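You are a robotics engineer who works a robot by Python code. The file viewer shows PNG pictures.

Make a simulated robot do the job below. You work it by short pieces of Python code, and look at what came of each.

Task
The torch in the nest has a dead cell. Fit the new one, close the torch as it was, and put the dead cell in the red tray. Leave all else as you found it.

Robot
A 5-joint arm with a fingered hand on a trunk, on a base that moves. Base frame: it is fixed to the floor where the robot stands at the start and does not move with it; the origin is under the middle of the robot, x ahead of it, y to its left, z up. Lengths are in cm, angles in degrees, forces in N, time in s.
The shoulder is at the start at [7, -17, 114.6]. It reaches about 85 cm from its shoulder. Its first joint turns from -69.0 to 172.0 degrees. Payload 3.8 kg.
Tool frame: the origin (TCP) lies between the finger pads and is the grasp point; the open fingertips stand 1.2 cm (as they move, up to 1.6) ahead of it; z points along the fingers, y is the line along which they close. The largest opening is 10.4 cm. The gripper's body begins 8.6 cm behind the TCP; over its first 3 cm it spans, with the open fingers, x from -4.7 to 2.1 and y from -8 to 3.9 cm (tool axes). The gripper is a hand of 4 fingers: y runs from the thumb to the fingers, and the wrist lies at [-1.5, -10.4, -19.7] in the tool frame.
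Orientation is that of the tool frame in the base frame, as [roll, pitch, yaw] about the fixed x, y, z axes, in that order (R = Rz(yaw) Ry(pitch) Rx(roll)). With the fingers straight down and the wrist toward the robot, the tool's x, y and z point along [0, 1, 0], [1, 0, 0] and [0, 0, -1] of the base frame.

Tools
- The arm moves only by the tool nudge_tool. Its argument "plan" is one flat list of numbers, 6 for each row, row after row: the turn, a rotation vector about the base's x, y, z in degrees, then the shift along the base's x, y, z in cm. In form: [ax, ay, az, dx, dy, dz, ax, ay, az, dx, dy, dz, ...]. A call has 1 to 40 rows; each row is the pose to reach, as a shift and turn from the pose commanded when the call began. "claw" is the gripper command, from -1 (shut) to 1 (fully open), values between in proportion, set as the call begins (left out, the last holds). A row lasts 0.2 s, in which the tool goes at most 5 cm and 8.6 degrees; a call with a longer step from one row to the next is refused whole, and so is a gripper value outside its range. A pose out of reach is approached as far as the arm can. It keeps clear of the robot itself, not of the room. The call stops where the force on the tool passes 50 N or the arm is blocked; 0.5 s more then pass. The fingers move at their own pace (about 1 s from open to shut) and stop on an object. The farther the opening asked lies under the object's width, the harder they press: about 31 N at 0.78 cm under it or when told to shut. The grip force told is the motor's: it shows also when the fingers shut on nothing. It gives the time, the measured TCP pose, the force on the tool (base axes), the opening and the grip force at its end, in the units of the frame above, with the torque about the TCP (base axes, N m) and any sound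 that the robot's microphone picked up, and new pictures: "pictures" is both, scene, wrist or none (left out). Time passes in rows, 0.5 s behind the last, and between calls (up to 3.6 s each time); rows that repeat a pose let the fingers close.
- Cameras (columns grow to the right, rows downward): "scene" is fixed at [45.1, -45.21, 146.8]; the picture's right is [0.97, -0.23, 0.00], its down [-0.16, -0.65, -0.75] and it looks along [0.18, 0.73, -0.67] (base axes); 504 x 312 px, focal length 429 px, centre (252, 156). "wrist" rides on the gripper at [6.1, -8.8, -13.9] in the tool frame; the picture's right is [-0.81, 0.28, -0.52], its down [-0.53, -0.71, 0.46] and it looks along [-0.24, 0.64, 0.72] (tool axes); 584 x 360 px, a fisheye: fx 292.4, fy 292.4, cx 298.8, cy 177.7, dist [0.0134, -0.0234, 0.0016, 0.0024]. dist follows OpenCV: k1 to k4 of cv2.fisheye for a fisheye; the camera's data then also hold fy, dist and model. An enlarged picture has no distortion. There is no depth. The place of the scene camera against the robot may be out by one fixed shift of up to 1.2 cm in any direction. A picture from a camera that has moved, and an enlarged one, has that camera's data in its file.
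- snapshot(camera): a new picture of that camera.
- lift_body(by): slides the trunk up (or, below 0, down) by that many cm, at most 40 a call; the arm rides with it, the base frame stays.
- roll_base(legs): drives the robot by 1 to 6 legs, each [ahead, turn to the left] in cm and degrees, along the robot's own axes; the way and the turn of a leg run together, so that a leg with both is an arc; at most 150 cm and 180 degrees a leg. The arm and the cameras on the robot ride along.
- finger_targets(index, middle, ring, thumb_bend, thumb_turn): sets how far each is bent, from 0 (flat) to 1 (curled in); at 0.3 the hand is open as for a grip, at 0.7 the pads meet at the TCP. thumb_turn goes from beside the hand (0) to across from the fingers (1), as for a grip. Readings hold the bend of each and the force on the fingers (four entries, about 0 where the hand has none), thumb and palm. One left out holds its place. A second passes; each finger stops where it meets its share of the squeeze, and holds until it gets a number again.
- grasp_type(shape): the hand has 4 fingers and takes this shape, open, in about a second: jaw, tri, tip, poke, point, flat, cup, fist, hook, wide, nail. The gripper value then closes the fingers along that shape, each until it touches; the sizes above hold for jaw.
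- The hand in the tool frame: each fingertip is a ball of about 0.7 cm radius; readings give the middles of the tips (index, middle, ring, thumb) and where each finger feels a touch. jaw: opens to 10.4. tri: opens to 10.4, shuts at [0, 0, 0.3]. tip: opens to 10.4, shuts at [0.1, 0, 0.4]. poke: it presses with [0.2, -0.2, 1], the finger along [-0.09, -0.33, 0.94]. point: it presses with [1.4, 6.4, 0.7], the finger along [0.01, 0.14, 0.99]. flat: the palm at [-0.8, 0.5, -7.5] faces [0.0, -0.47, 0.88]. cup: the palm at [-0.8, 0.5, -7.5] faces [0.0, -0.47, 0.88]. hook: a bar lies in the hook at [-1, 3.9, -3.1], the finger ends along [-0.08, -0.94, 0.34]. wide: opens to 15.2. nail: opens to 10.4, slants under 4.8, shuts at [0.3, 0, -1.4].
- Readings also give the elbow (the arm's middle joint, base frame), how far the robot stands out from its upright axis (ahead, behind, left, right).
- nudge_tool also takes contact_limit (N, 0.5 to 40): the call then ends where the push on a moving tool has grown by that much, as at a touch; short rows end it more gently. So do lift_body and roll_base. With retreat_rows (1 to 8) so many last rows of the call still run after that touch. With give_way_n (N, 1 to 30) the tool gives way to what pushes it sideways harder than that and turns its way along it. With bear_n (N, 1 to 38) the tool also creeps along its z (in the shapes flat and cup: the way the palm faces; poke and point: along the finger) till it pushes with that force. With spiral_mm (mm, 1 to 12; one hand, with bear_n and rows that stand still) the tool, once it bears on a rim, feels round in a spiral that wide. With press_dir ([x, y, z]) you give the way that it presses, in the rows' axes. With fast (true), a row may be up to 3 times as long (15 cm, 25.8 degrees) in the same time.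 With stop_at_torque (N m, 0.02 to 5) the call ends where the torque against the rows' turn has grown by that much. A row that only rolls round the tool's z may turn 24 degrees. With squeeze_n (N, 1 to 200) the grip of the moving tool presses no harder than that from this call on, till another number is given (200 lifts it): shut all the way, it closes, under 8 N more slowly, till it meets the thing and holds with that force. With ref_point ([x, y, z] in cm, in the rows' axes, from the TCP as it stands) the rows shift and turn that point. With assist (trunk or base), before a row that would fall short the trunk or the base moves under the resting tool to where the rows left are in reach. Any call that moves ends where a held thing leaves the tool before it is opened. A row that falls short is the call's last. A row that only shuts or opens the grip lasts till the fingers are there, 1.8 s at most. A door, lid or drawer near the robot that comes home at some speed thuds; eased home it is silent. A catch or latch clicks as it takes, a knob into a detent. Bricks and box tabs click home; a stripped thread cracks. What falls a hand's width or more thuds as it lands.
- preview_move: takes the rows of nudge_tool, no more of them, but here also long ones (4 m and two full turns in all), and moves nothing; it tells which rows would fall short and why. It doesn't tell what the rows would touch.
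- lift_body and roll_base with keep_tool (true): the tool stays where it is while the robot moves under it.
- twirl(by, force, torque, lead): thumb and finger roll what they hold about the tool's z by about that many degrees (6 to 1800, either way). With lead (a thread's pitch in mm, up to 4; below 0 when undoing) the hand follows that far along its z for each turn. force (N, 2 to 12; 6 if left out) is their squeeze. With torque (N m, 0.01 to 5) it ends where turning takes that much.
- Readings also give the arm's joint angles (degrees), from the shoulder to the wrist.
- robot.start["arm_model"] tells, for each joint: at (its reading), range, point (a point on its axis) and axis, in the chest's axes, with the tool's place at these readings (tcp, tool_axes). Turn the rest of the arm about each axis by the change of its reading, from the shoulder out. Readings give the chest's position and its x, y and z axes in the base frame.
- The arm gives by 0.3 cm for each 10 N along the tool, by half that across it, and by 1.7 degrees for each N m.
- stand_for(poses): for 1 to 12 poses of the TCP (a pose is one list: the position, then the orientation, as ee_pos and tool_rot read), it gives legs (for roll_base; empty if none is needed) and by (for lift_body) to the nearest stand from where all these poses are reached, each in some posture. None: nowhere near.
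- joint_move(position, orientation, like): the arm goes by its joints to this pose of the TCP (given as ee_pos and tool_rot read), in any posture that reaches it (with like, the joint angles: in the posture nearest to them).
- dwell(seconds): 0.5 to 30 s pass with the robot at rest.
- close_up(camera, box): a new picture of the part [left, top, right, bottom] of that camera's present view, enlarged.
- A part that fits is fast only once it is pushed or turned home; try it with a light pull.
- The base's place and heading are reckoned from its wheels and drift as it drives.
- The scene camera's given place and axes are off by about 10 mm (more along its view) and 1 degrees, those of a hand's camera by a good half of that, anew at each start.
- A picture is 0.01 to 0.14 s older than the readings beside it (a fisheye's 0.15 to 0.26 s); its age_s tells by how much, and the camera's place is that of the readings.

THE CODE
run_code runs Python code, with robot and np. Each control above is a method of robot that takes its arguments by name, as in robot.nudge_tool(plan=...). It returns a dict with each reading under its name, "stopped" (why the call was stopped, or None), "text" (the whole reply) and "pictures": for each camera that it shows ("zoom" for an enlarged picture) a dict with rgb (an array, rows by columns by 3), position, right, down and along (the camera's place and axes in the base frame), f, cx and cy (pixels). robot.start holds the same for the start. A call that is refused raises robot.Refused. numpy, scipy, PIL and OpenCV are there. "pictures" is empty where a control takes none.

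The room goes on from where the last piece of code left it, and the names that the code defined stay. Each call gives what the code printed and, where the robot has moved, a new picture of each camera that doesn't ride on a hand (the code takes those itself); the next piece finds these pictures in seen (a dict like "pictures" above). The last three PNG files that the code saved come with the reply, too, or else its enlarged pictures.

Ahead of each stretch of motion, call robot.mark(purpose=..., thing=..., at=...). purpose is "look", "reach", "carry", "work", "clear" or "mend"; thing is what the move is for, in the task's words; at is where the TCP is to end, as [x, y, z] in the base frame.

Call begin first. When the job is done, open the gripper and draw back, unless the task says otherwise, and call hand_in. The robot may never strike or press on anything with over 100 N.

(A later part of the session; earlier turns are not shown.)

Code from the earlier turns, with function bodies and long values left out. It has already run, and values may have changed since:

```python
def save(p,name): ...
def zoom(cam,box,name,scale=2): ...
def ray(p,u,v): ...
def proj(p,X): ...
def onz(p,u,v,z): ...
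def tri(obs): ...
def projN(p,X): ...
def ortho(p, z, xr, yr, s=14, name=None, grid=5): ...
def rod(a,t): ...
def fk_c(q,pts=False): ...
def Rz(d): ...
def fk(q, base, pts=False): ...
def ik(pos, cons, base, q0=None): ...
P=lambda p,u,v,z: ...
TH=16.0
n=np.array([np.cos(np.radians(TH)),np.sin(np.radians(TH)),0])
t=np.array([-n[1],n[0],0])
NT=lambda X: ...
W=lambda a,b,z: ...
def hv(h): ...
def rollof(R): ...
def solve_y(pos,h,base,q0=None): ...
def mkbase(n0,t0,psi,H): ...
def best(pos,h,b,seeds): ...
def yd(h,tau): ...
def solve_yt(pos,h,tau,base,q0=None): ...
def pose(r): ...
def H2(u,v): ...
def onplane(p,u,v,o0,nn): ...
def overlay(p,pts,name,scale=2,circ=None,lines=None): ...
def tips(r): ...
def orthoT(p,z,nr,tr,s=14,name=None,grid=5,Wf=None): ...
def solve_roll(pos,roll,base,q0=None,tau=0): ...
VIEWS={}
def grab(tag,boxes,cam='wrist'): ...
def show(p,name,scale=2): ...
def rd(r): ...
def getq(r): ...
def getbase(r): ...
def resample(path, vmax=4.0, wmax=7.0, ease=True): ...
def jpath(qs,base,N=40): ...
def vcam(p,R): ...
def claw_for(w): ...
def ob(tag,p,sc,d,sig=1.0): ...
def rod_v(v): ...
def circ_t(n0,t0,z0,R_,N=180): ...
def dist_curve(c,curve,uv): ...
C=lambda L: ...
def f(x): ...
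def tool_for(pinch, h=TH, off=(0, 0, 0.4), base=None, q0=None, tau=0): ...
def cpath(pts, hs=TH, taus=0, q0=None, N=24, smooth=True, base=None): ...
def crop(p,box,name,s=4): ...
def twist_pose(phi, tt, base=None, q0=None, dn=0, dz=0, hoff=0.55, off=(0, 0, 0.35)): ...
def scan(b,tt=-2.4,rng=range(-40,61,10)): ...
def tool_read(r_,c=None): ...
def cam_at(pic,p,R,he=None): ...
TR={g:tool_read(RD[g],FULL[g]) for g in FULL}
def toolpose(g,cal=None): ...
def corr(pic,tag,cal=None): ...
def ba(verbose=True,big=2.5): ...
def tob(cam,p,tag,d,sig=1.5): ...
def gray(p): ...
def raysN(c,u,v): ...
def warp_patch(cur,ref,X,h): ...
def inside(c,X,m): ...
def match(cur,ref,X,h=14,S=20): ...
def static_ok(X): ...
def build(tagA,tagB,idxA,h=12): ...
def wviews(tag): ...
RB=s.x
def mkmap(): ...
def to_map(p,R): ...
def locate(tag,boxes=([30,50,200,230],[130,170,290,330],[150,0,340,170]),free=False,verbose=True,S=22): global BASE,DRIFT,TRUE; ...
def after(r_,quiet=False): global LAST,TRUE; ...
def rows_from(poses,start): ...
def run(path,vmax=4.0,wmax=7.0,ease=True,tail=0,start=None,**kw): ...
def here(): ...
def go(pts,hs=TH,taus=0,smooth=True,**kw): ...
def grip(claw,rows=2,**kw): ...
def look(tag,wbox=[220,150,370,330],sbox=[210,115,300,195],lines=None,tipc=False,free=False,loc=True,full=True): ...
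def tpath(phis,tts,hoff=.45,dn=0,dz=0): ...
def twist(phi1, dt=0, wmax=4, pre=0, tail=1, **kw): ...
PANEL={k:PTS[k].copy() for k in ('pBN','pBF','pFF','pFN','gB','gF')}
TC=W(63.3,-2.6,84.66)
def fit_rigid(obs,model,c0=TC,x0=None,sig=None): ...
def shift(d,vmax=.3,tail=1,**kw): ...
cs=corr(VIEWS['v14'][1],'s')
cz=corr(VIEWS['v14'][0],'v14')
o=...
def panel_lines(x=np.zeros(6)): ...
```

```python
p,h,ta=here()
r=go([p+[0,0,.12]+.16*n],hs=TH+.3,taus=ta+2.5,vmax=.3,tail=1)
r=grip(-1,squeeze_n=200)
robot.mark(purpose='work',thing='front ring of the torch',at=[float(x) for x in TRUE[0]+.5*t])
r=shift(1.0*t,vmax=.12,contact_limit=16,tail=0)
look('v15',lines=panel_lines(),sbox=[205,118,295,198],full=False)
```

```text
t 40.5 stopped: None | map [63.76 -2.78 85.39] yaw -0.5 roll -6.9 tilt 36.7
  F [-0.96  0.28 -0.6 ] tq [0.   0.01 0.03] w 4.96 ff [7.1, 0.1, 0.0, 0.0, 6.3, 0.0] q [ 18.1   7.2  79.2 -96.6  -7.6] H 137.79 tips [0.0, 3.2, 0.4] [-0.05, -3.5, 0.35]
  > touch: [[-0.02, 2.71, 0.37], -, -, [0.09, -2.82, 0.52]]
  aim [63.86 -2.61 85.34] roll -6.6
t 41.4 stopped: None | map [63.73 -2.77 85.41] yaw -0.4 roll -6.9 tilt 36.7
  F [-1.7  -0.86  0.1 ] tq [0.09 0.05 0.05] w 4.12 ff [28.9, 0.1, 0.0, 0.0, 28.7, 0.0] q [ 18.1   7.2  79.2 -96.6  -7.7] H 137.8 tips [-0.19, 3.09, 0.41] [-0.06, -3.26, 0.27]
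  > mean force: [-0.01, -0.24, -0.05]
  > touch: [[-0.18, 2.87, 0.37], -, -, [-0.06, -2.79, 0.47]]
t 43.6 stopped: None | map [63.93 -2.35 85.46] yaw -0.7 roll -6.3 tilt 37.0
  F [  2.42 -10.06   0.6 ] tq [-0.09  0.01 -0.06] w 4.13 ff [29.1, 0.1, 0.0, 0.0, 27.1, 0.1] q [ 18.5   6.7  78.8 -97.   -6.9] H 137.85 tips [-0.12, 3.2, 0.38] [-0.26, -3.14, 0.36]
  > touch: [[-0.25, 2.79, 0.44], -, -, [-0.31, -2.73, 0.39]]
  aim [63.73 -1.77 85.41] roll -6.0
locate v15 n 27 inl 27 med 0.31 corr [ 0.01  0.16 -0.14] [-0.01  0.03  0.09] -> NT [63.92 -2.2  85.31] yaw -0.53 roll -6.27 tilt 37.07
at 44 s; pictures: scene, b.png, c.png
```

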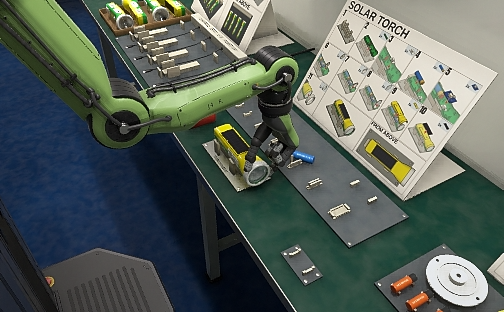

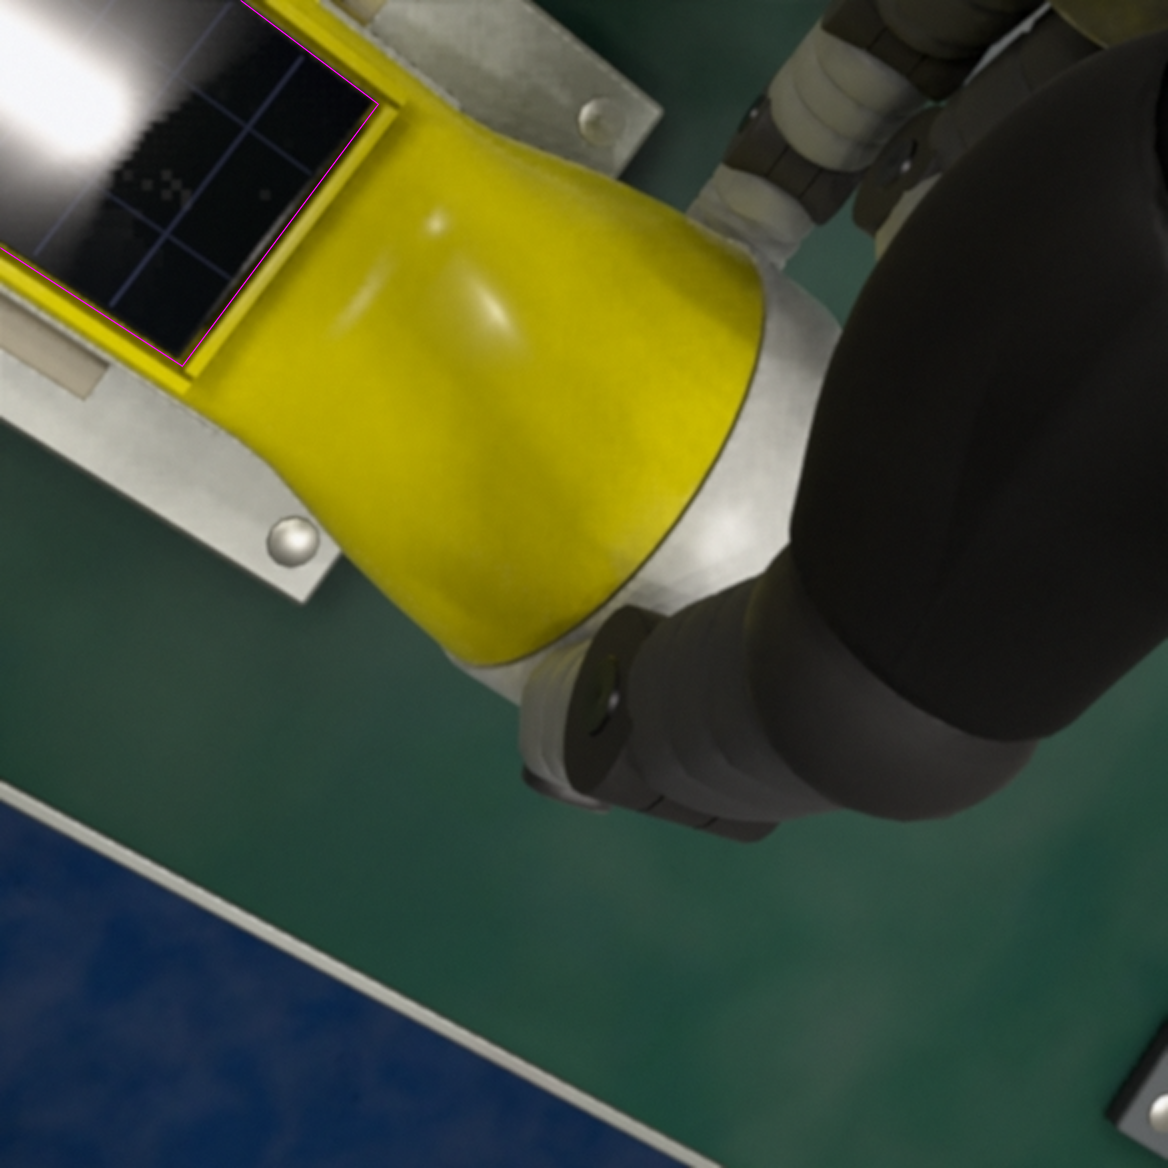

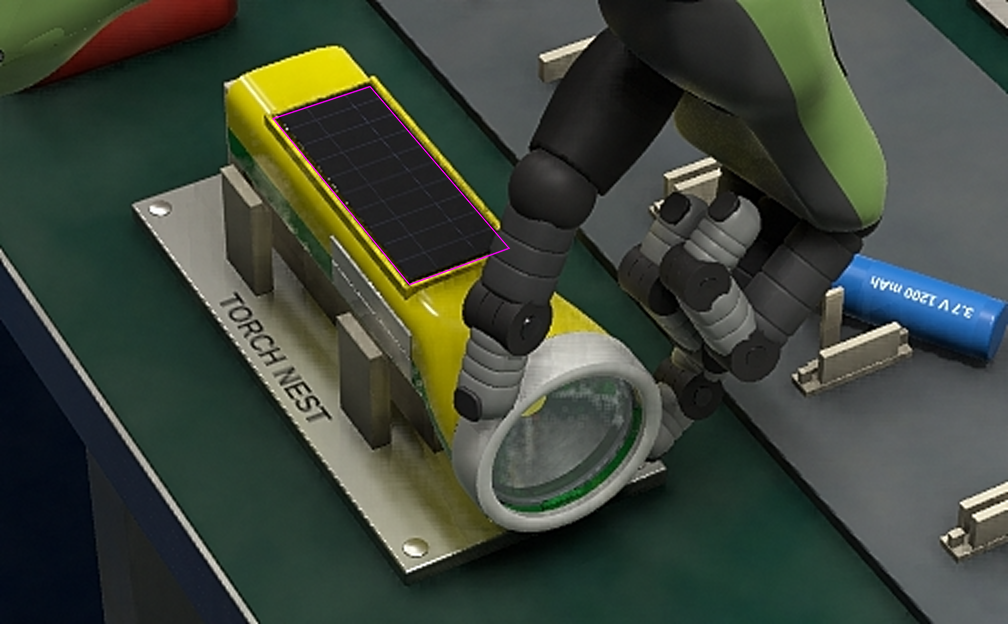

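```python
r=shift(0.7*t+[0,0,-.25],vmax=.3,tail=0)
AXP=W(63.3,0,84.66)
r=twist(25,wmax=2,tail=2,stop_at_torque=0.35)
look('v16',lines=panel_lines(),sbox=[205,118,295,198],full=False)
```

```text
t 44.6 stopped: None | map [63.87 -2.21 85.37] yaw -1.1 roll -6.1 tilt 36.9
  F [  1.29 -18.37   4.7 ] tq [-0.27  0.09 -0.21] w 4.19 ff [28.2, 0.1, 0.0, 0.0, 29.4, 0.0] q [ 18.5   6.5  78.8 -96.9  -6.2] H 137.82 tips [-0.12, 3.2, 0.38] [-0.49, -3.12, 0.35]
  > touch: [[-0.24, 2.97, 0.43], -, -, [-0.49, -2.69, 0.42]]
  aim [63.92 -1.5  85.06] roll -5.7
t 47.9 stopped: None | map [63.7 -2.  85.5] yaw -0.1 roll -7.8 tilt 25.2
  F [  1.11 -17.17   6.7 ] tq [-0.25  0.18 -0.34] w 4.19 ff [27.3, 0.1, 0.1, 0.0, 30.5, 0.0] q [ 10.2   6.8  91.1 -89.2  -5.5] H 137.88 tips [-0.12, 3.2, 0.38] [-0.68, -3.23, 0.21]
  > mean force: [5.74, -16.09, 7.28]
  > touch: [[-0.21, 2.85, 0.41], -, -, [-0.58, -2.72, 0.42]]
  aim [63.71 -2.2  85.47] rel [ 0.03 -2.25  0.56]
locate v16 n 40 inl 39 med 0.42 corr [ 0.02  0.13 -0.01] [-0.02  0.01  0.14] -> NT [63.73 -1.86 85.47] yaw 0.05 roll -7.70 tilt 25.19
at 48 s; pictures: scene, b.png, c.png
```

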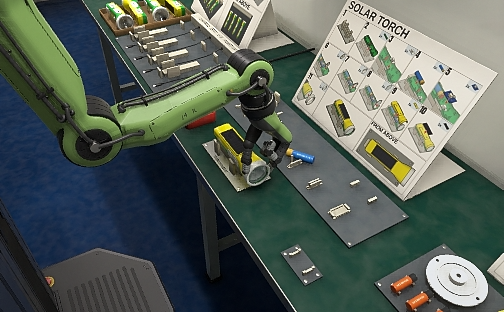

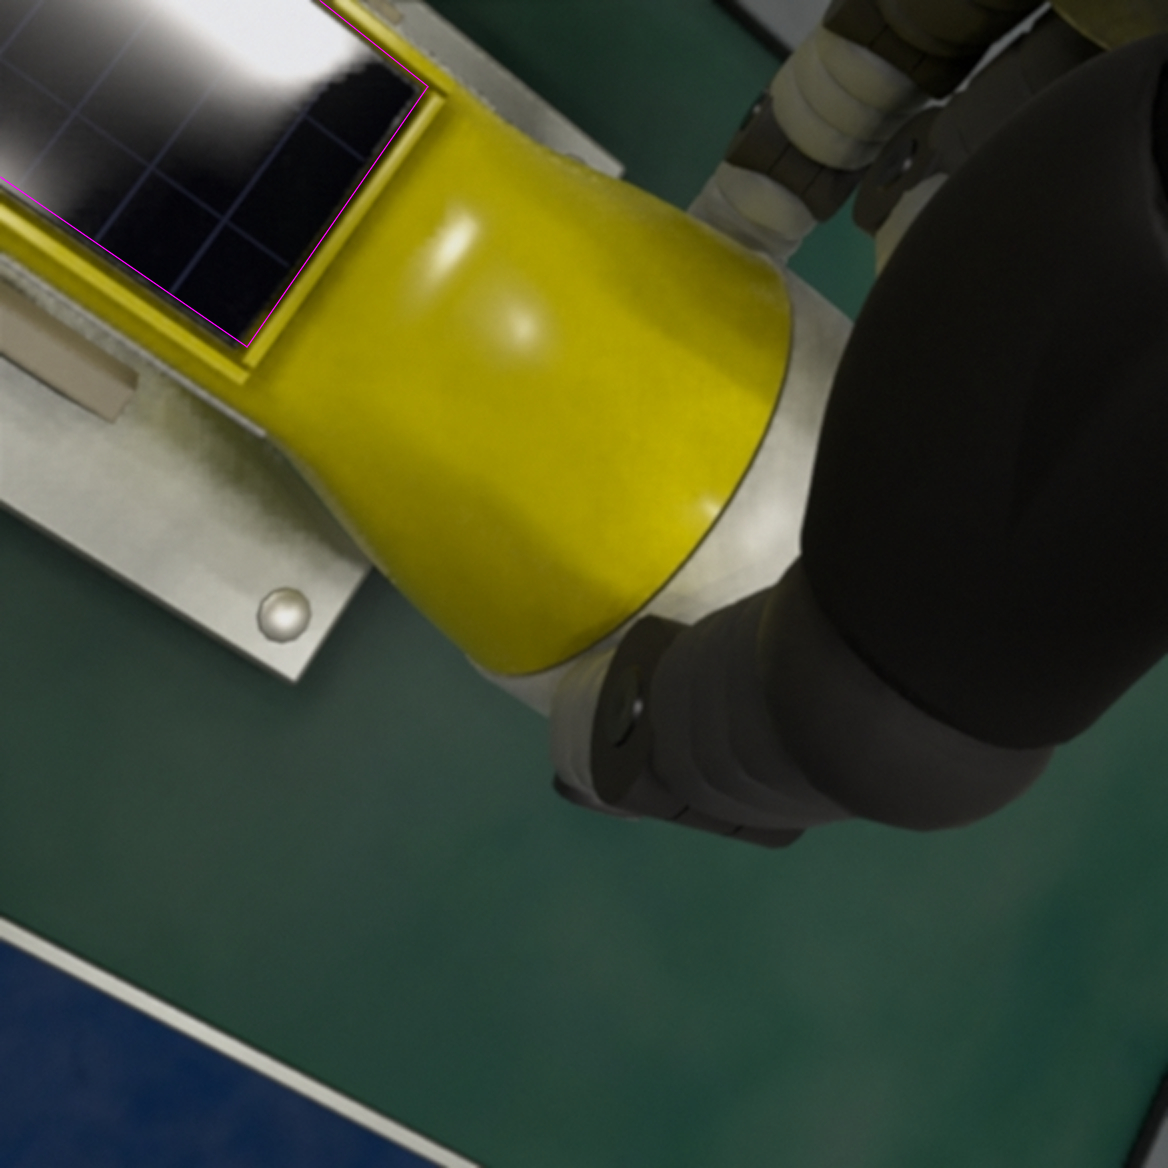

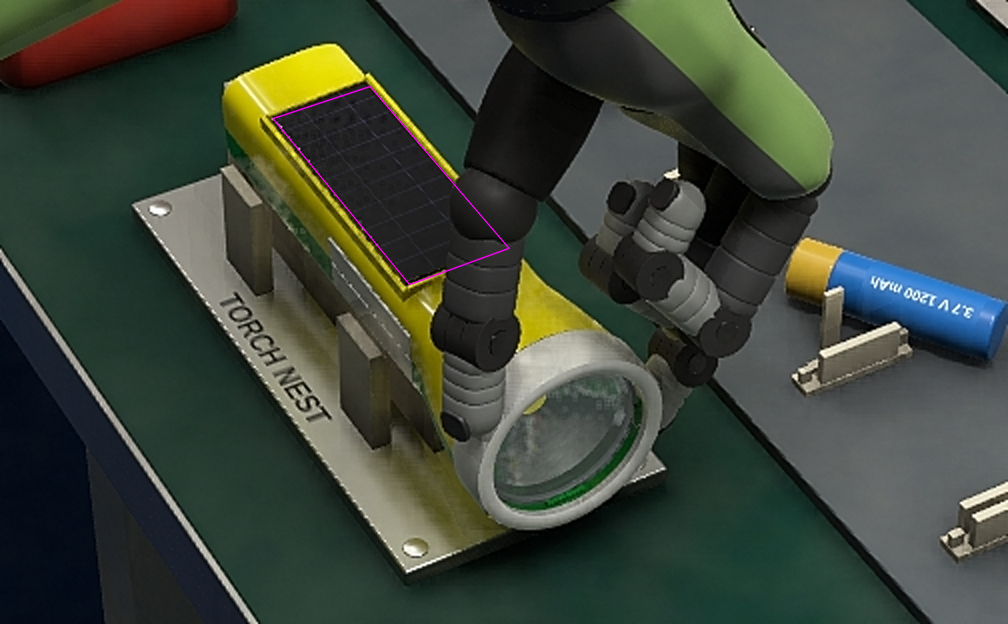

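```python
r=twist(0,wmax=4,tail=2,stop_at_torque=0.3)
look('v17',lines=panel_lines(),sbox=[205,118,295,198],full=False)
z=zoom('scene',[240,155,282,190],'a.png')
```

```text
t 51.2 stopped: None | map [63.22 -1.92 85.78] yaw 0.2 roll -8.4 tilt -0.2
  F [ -2.27 -15.89   7.9 ] tq [-0.11  0.16 -0.34] w 4.19 ff [27.3, 0.1, 0.1, 0.0, 30.2, 0.0] q [ -6.9   8.7 105.7 -61.6   0.3] H 137.87 tips [-0.12, 3.2, 0.38] [-0.87, -3.11, 0.2]
  > mean force: [2.6, -16.43, 8.39]
  > touch: [[-0.25, 2.88, 0.4], -, -, [-0.75, -2.73, 0.42]]
  aim [63.34 -1.86 85.57] rel [ 0.04 -1.91  0.57]
locate v17 n 57 inl 56 med 0.29 corr [ 0.06  0.14 -0.01] [0.   0.02 0.07] -> NT [63.3  -1.76 85.76] yaw 0.27 roll -8.37 tilt -0.18
at 51 s; pictures: scene, b.png, c.png, a.png
```

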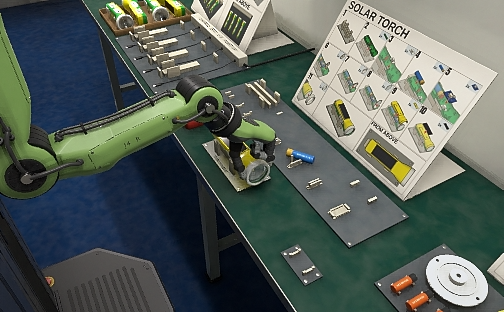

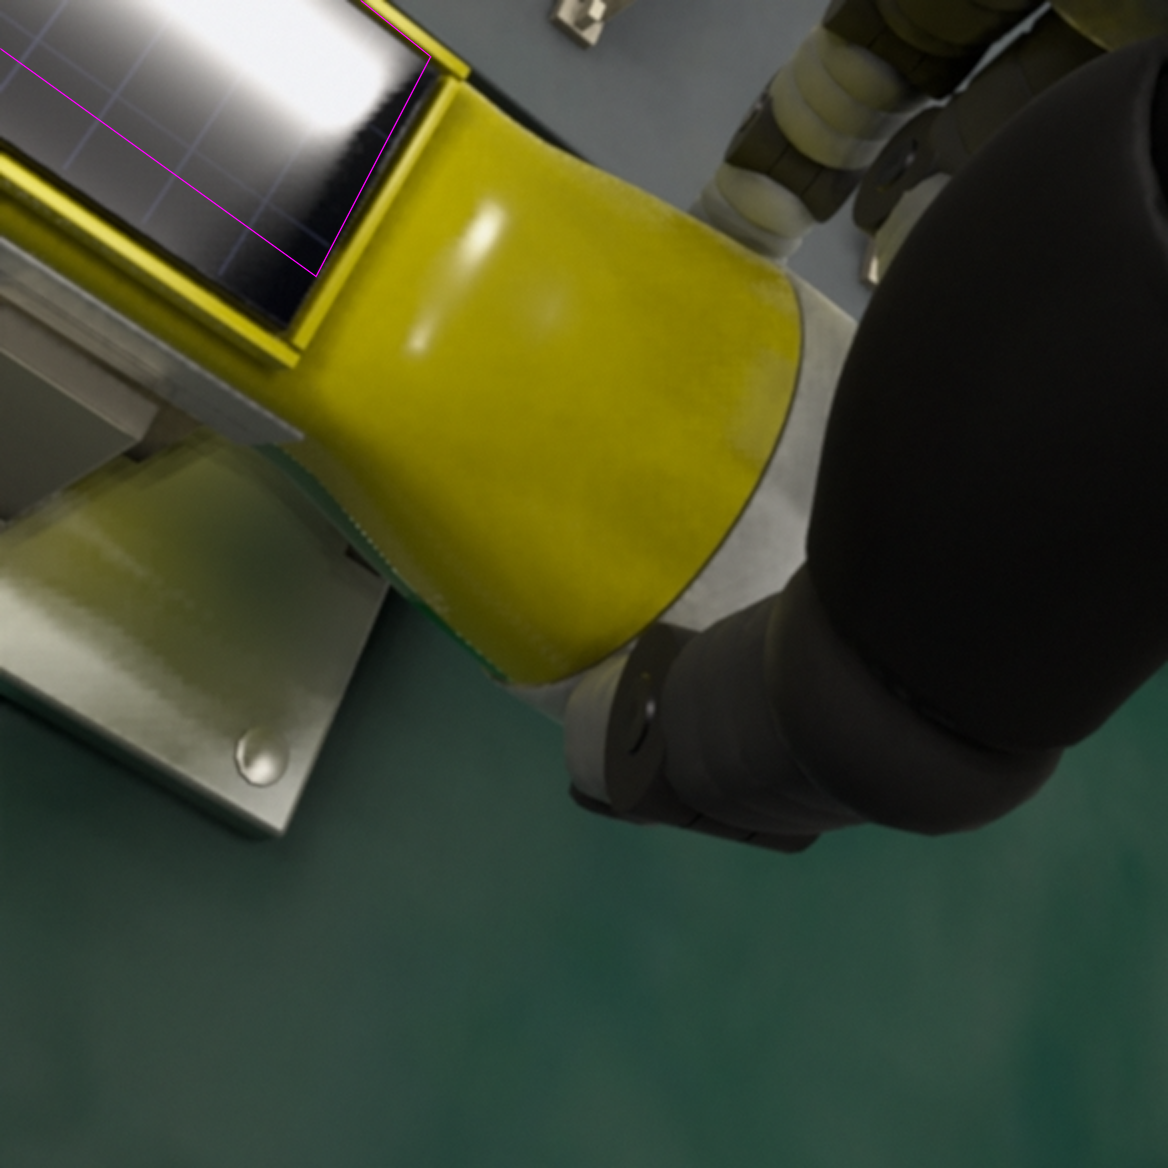

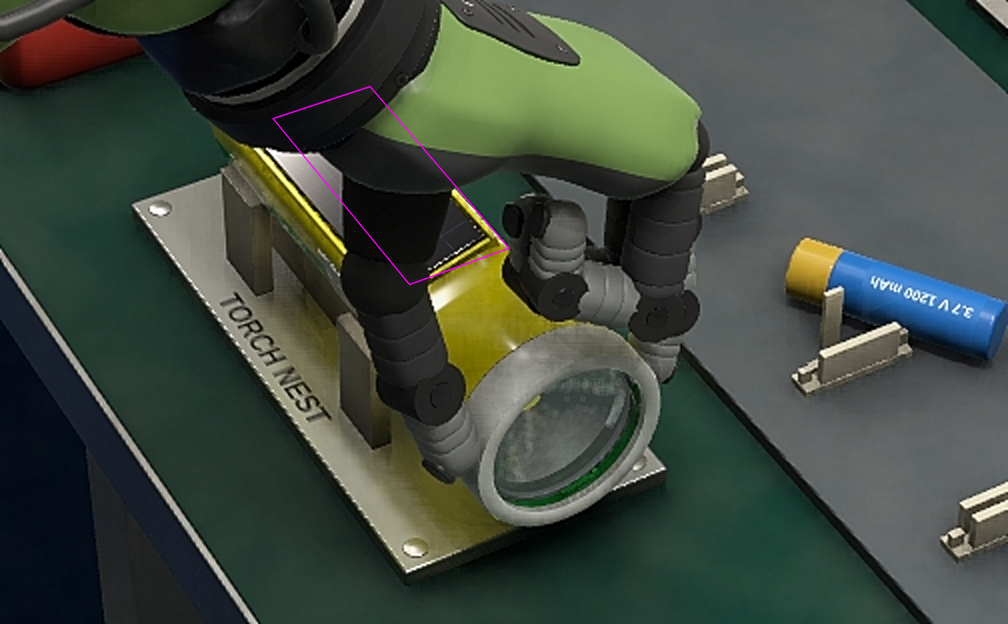

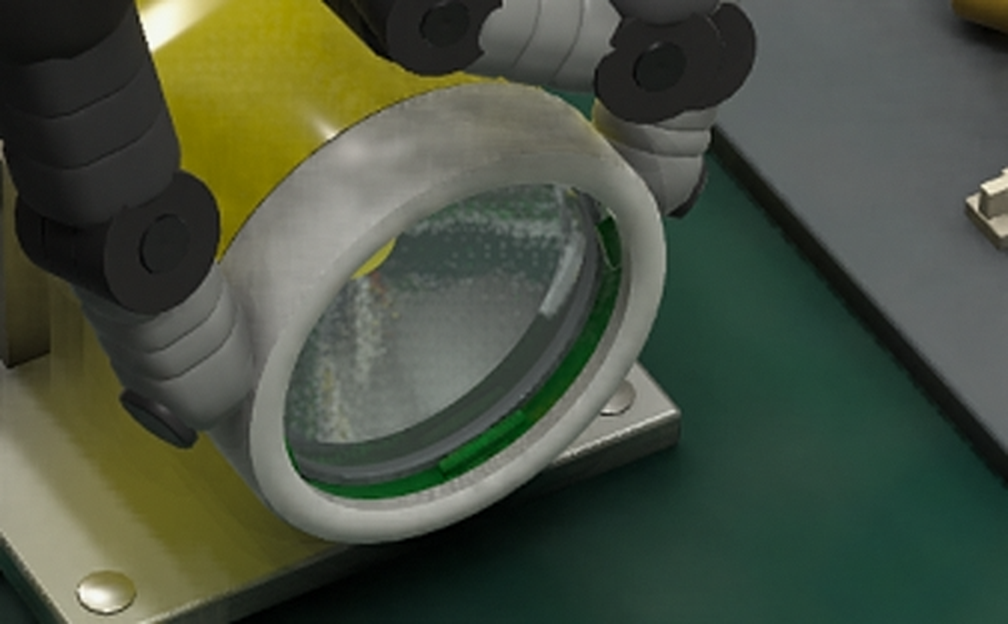

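```python
p,h,ta=here()
robot.mark(purpose='mend',thing='torch',at=[float(x) for x in p+W(.2,-.6,-.3)])
r=go([p+W(.08,-1.0,.1),p+W(.18,-1.42,.12)],hs=[h,h],taus=[ta+5,ta+12.5],vmax=.4,wmax=3,tail=2)
look('v18',lines=panel_lines(),sbox=[205,118,295,198],full=False)
```

```text
t 53.3 stopped: None | map [63.38 -2.54 85.56] yaw 0.9 roll -10.2 tilt 12.2
  F [-0.03  0.63  0.7 ] tq [ 0.01  0.02 -0.06] w 4.16 ff [29.1, 0.0, 0.1, 0.0, 27.7, 0.0] q [  0.9   8.4 100.5 -76.2  -4.3] H 137.91 tips [-0.21, 3.19, 0.31] [-0.52, -3.24, 0.18]
  > mean force: [0.16, 0.85, 0.6]
  > touch: [[-0.21, 2.8, 0.44], -, -, [-0.5, -2.67, 0.34]]
  aim [63.48 -3.18 85.88] roll -10.6
locate v18 n 39 inl 34 med 0.42 corr [ 0.05  0.11 -0.06] [ 0.01  0.06 -0.13] -> NT [63.45 -2.45 85.49] yaw 0.82 roll -10.16 tilt 12.24
at 53 s; pictures: scene, b.png, c.png
```

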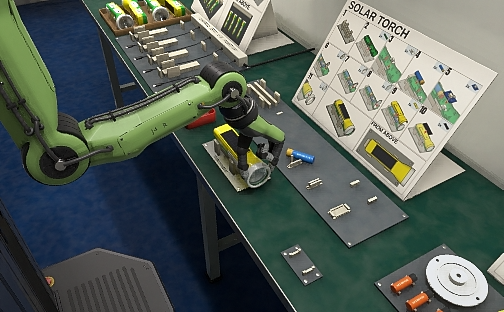

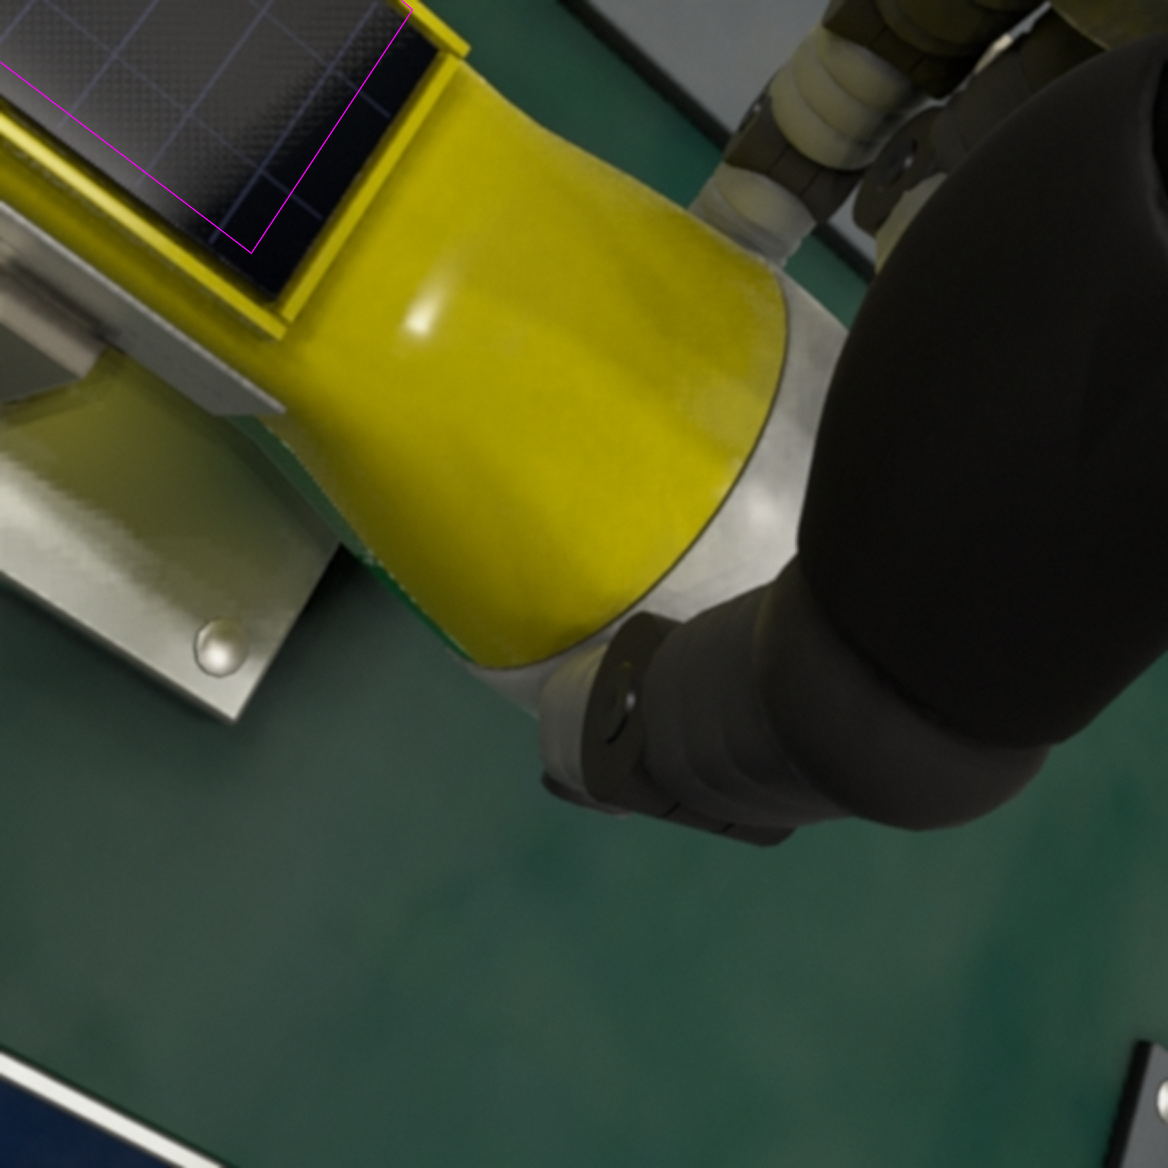

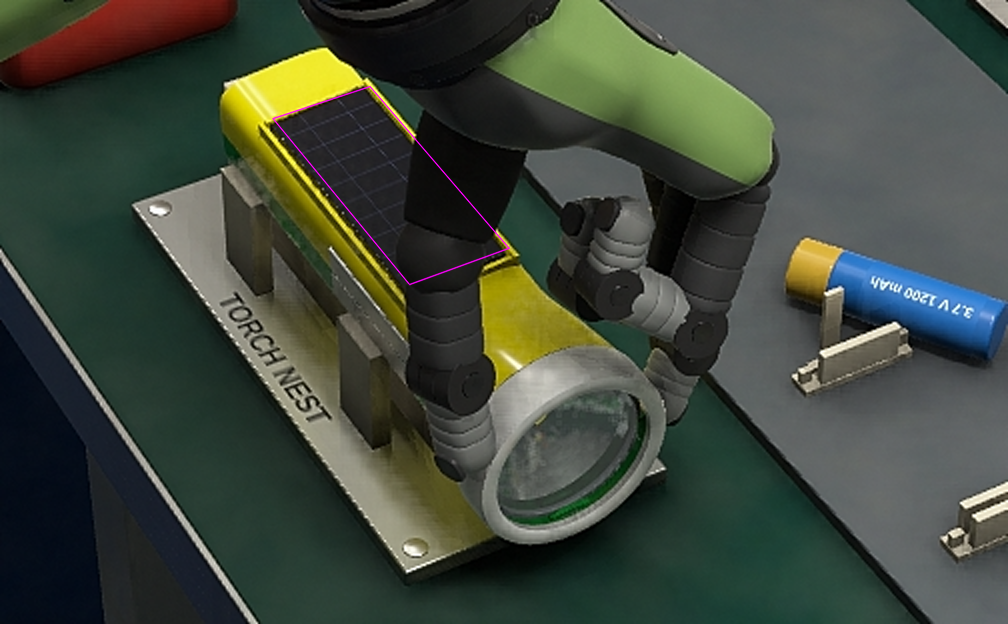

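```python
robot.mark(purpose='work',thing='front ring of the torch',at=[float(x) for x in TRUE[0]])
AXP=W(63.25,0,84.68)
r=twist(2,wmax=3,tail=2,stop_at_torque=0.2)
look('v19',lines=panel_lines(),sbox=[205,118,295,198],full=False)
```

```text
t 55.2 stopped: None | map [63.37 -2.54 85.61] yaw -0.1 roll -9.5 tilt 2.2
  F [0.37 0.21 1.4 ] tq [ 0.02 -0.02 -0.05] w 4.15 ff [29.5, 0.0, 0.0, 0.1, 27.8, 0.1] q [ -5.6   9.5 104.6 -64.2   0. ] H 137.91 tips [-0.21, 3.19, 0.31] [-0.68, -3.02, 0.25]
  > mean force: [0.41, -0.05, 0.82]
  > touch: [[-0.13, 2.8, 0.35], -, -, [-0.7, -2.69, 0.37]]
  aim [63.3  -2.45 85.52] rel [ 0.03 -2.51  0.49]
locate v19 n 52 inl 52 med 0.30 corr [-0.01  0.09 -0.05] [-0.03  0.02  0.03] -> NT [63.39 -2.48 85.55] yaw -0.00 roll -9.52 tilt 2.21
at 55 s; pictures: scene, b.png, c.png
```

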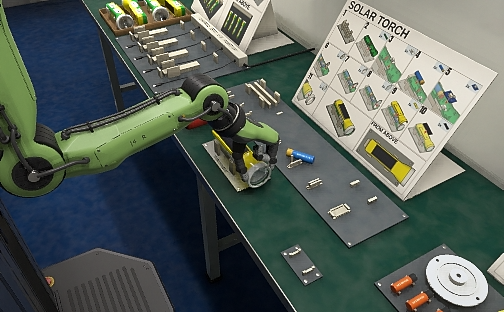

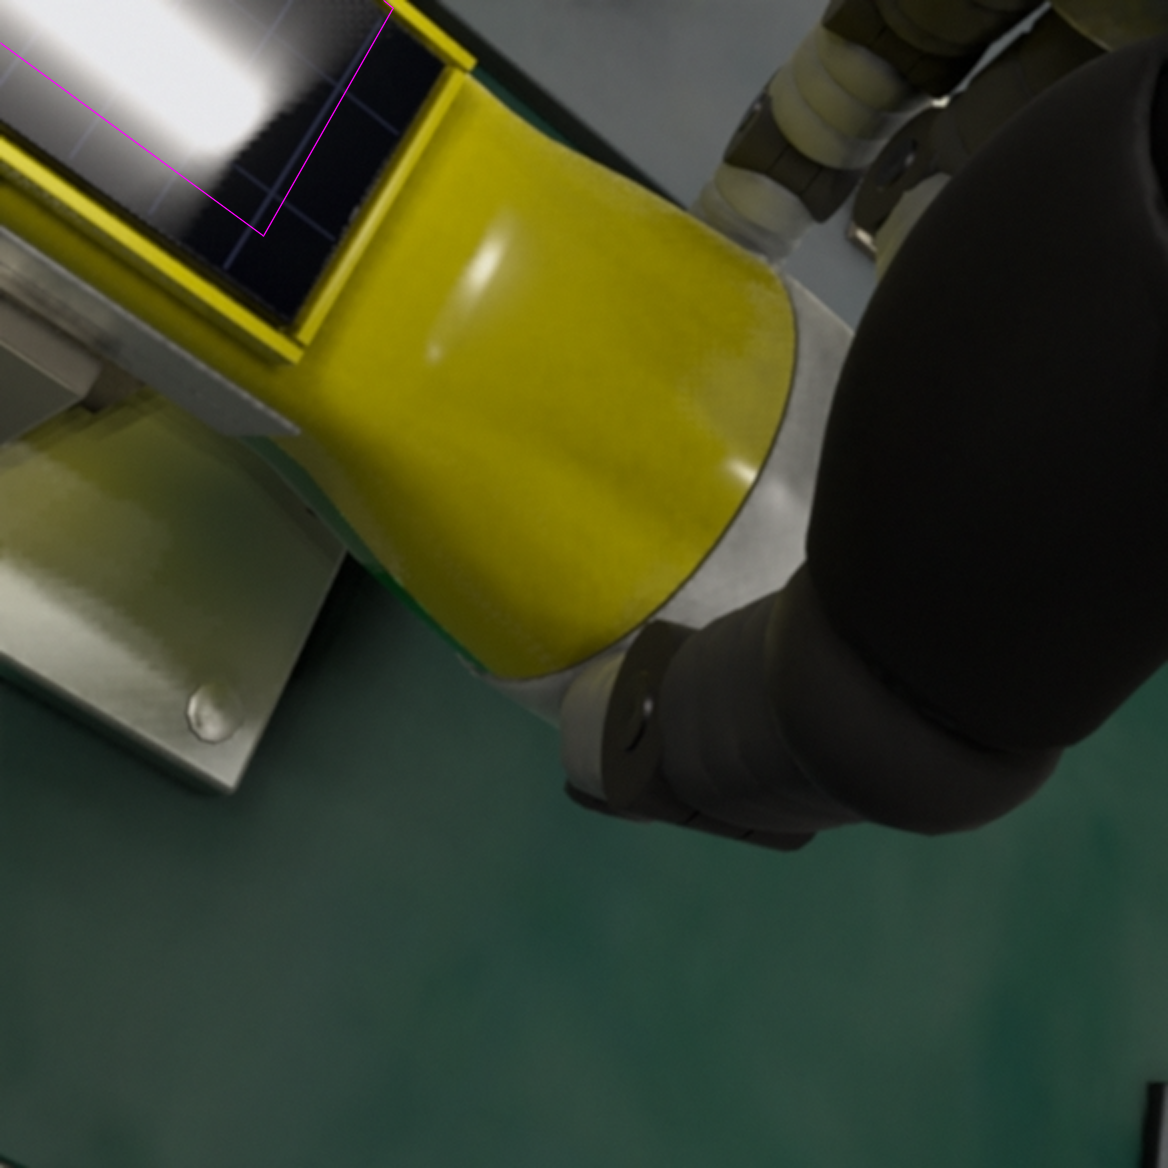

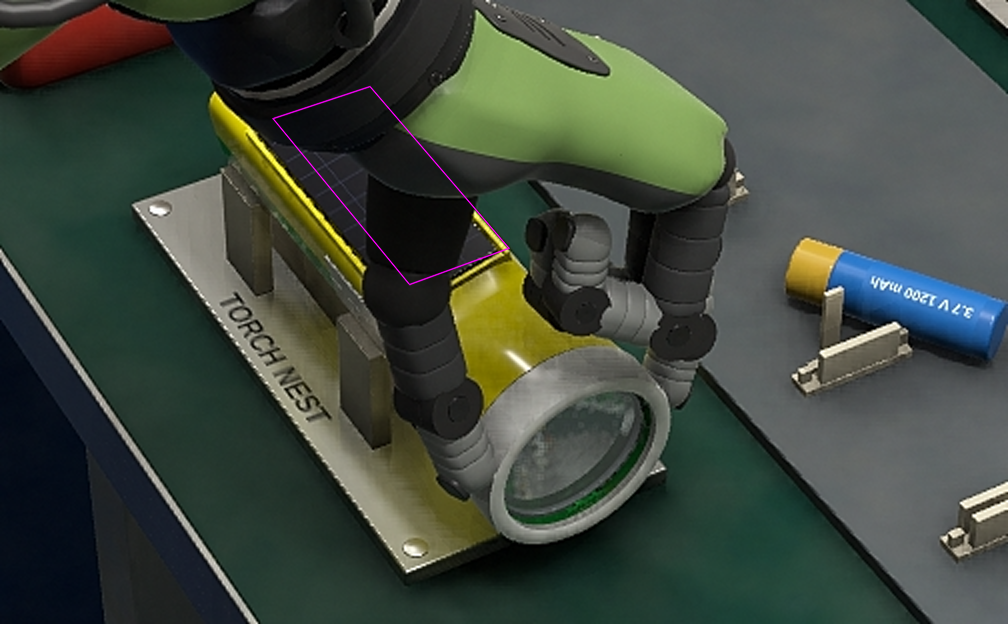

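```python
from scipy.ndimage import map_coordinates
def seam(tag):
    p=VIEWS[tag][0]; im=p['rgb'].astype(float); yl=(im[...,0]+im[...,1])/2-im[...,2]; g=im[...,0]
    out=[]
    for v in range(200,275,6):
        row=yl[v]; u=np.where(row[250:440]>45)[0].max()+250
        d=np.array([.85,.52]); s_=np.arange(-9,9.01,.25); pr=map_coordinates(g,[v+d[1]*s_,u+d[0]*s_],order=1)
        a,b=pr[:8].mean(),pr[-8:].mean(); base=np.where(s_<s_[pr.argmin()],a,b)
        out.append(((base-pr)/base).sum()*.25)
    return np.round([np.median(out),np.std(out)],2)
for g in ('v5','v6','v7','v8','v9','v10','v12','v13','v14','v15','v16','v17','v18','v19'):
    try: print(g,seam(g))
    except Exception as e: print(g,e)
z=zoom('wrist',[290,195,335,255],'a.png')
z=zoom('wrist',[295,165,345,215],'b.png')
```

```text
v5 [1.2  0.12]
v6 [1.24 0.19]
v7 [1.31 0.15]
v8 [1.33 0.09]
v9 [1.34 0.16]
v10 [1.58 0.11]
v12 [1.54 0.24]
v13 [1.51 0.15]
v14 [1.53 0.08]
v15 [1.46 0.1 ]
v16 [1.57 0.14]
v17 [1.34 0.19]
v18 [1.45 0.17]
v19 [1.31 1.07]
at 55 s; pictures: a.png, b.png
```

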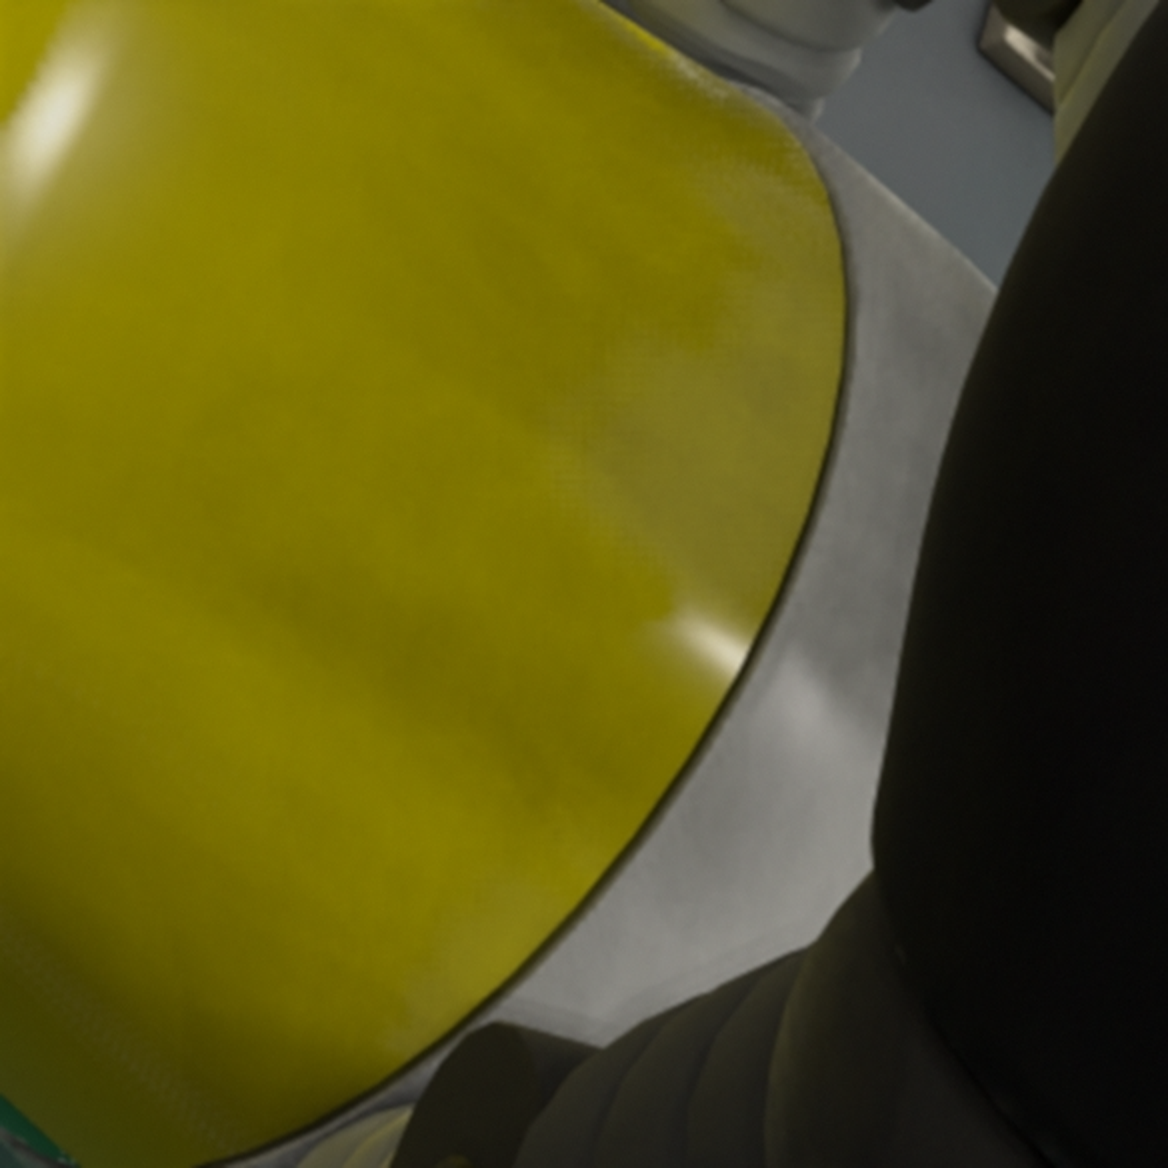

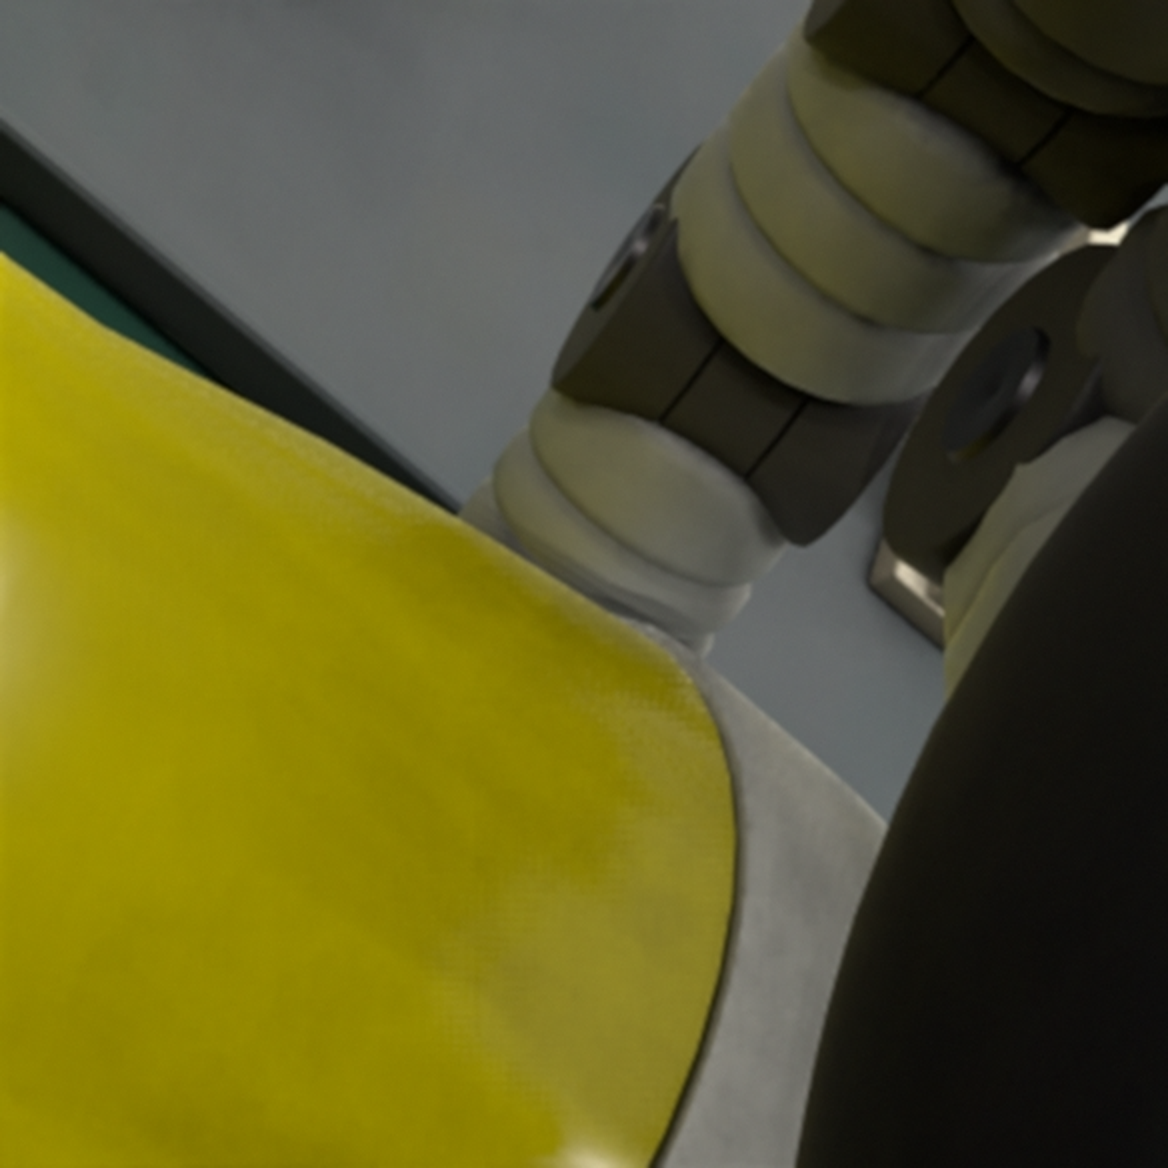

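```python
robot.mark(purpose='mend',thing='torch',at=[float(x) for x in TRUE[0]+.5*t])
r=twist(13,dt=0.6,wmax=4,tail=0,claw=-1,squeeze_n=8)
r=grip(claw_for(6.9),rows=2)
AXP=W(63.3,0,84.66)
path=[TRUE]+tpath(np.linspace(16,35,8),np.r_[-2.3,[-2.8]*7],hoff=.4)
robot.mark(purpose='reach',thing='front ring of the torch',at=[float(x) for x in path[-1][0]])
r=run(path,vmax=1,wmax=7,tail=1)
look('v20',lines=panel_lines()+[circ_t(*RB)],sbox=[205,118,295,198],tipc=True,full=False)
```

```text
t 56.4 stopped: None | map [63.53 -2.12 85.6 ] yaw -0.4 roll -9.0 tilt 12.8
  F [ 0.78 -3.45 -0.6 ] tq [-0.04 -0.05 -0.12] w 4.89 ff [9.8, 0.0, 0.1, 0.0, 7.2, 0.1] q [  1.5   7.9 100.1 -77.3  -2.7] H 137.86 tips [0.04, 3.15, 0.42] [-0.71, -3.23, 0.18]
  > touch: [[0.04, 2.75, 0.42], -, -, [-0.64, -2.75, 0.43]]
  aim [63.55 -1.89 85.5 ] rel [ 0.1  -2.54  0.52]
t 58.8 stopped: None | map [63.51 -2.21 85.57] yaw -0.6 roll -9.1 tilt 12.8
  F [-0.59 -0.25  0.6 ] tq [-0.03 -0.01  0.01] w 7.2 ff [0.1, 0.0, 0.0, 0.1, 0.1, 0.0] q [  1.6   8.  100.  -77.3  -2.5] H 137.84 tips [0.11, 4.15, 0.4] [-0.13, -4.25, 0.31]
  > mean force: [0.32, 0.07, 0.28]
  rolls [ -9.5 -10.   -9.9  -9.8  -9.6  -9.3  -9.   -8.7]
t 60.3 stopped: None | map [63.56 -2.49 85.16] yaw 0.6 roll -6.9 tilt 35.1
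  F [-0.37  0.52  0.2 ] tq [-0.02  0.02  0.01] w 7.17 ff [0.1, 0.0, 0.1, 0.0, 0.1, 0.0] q [ 16.6   6.9  81.2 -95.4  -8.1] H 137.85 tips [0.11, 4.15, 0.4] [-0.05, -4.27, 0.33]
  aim [63.73 -2.75 85.27] roll -7.1
locate v20 n 29 inl 29 med 0.27 corr [ 0.06  0.1  -0.06] [-0.01  0.04  0.05] -> NT [63.62 -2.38 85.08] yaw 0.68 roll -6.88 tilt 35.15
at 60 s; pictures: scene, b.png, c.png
```

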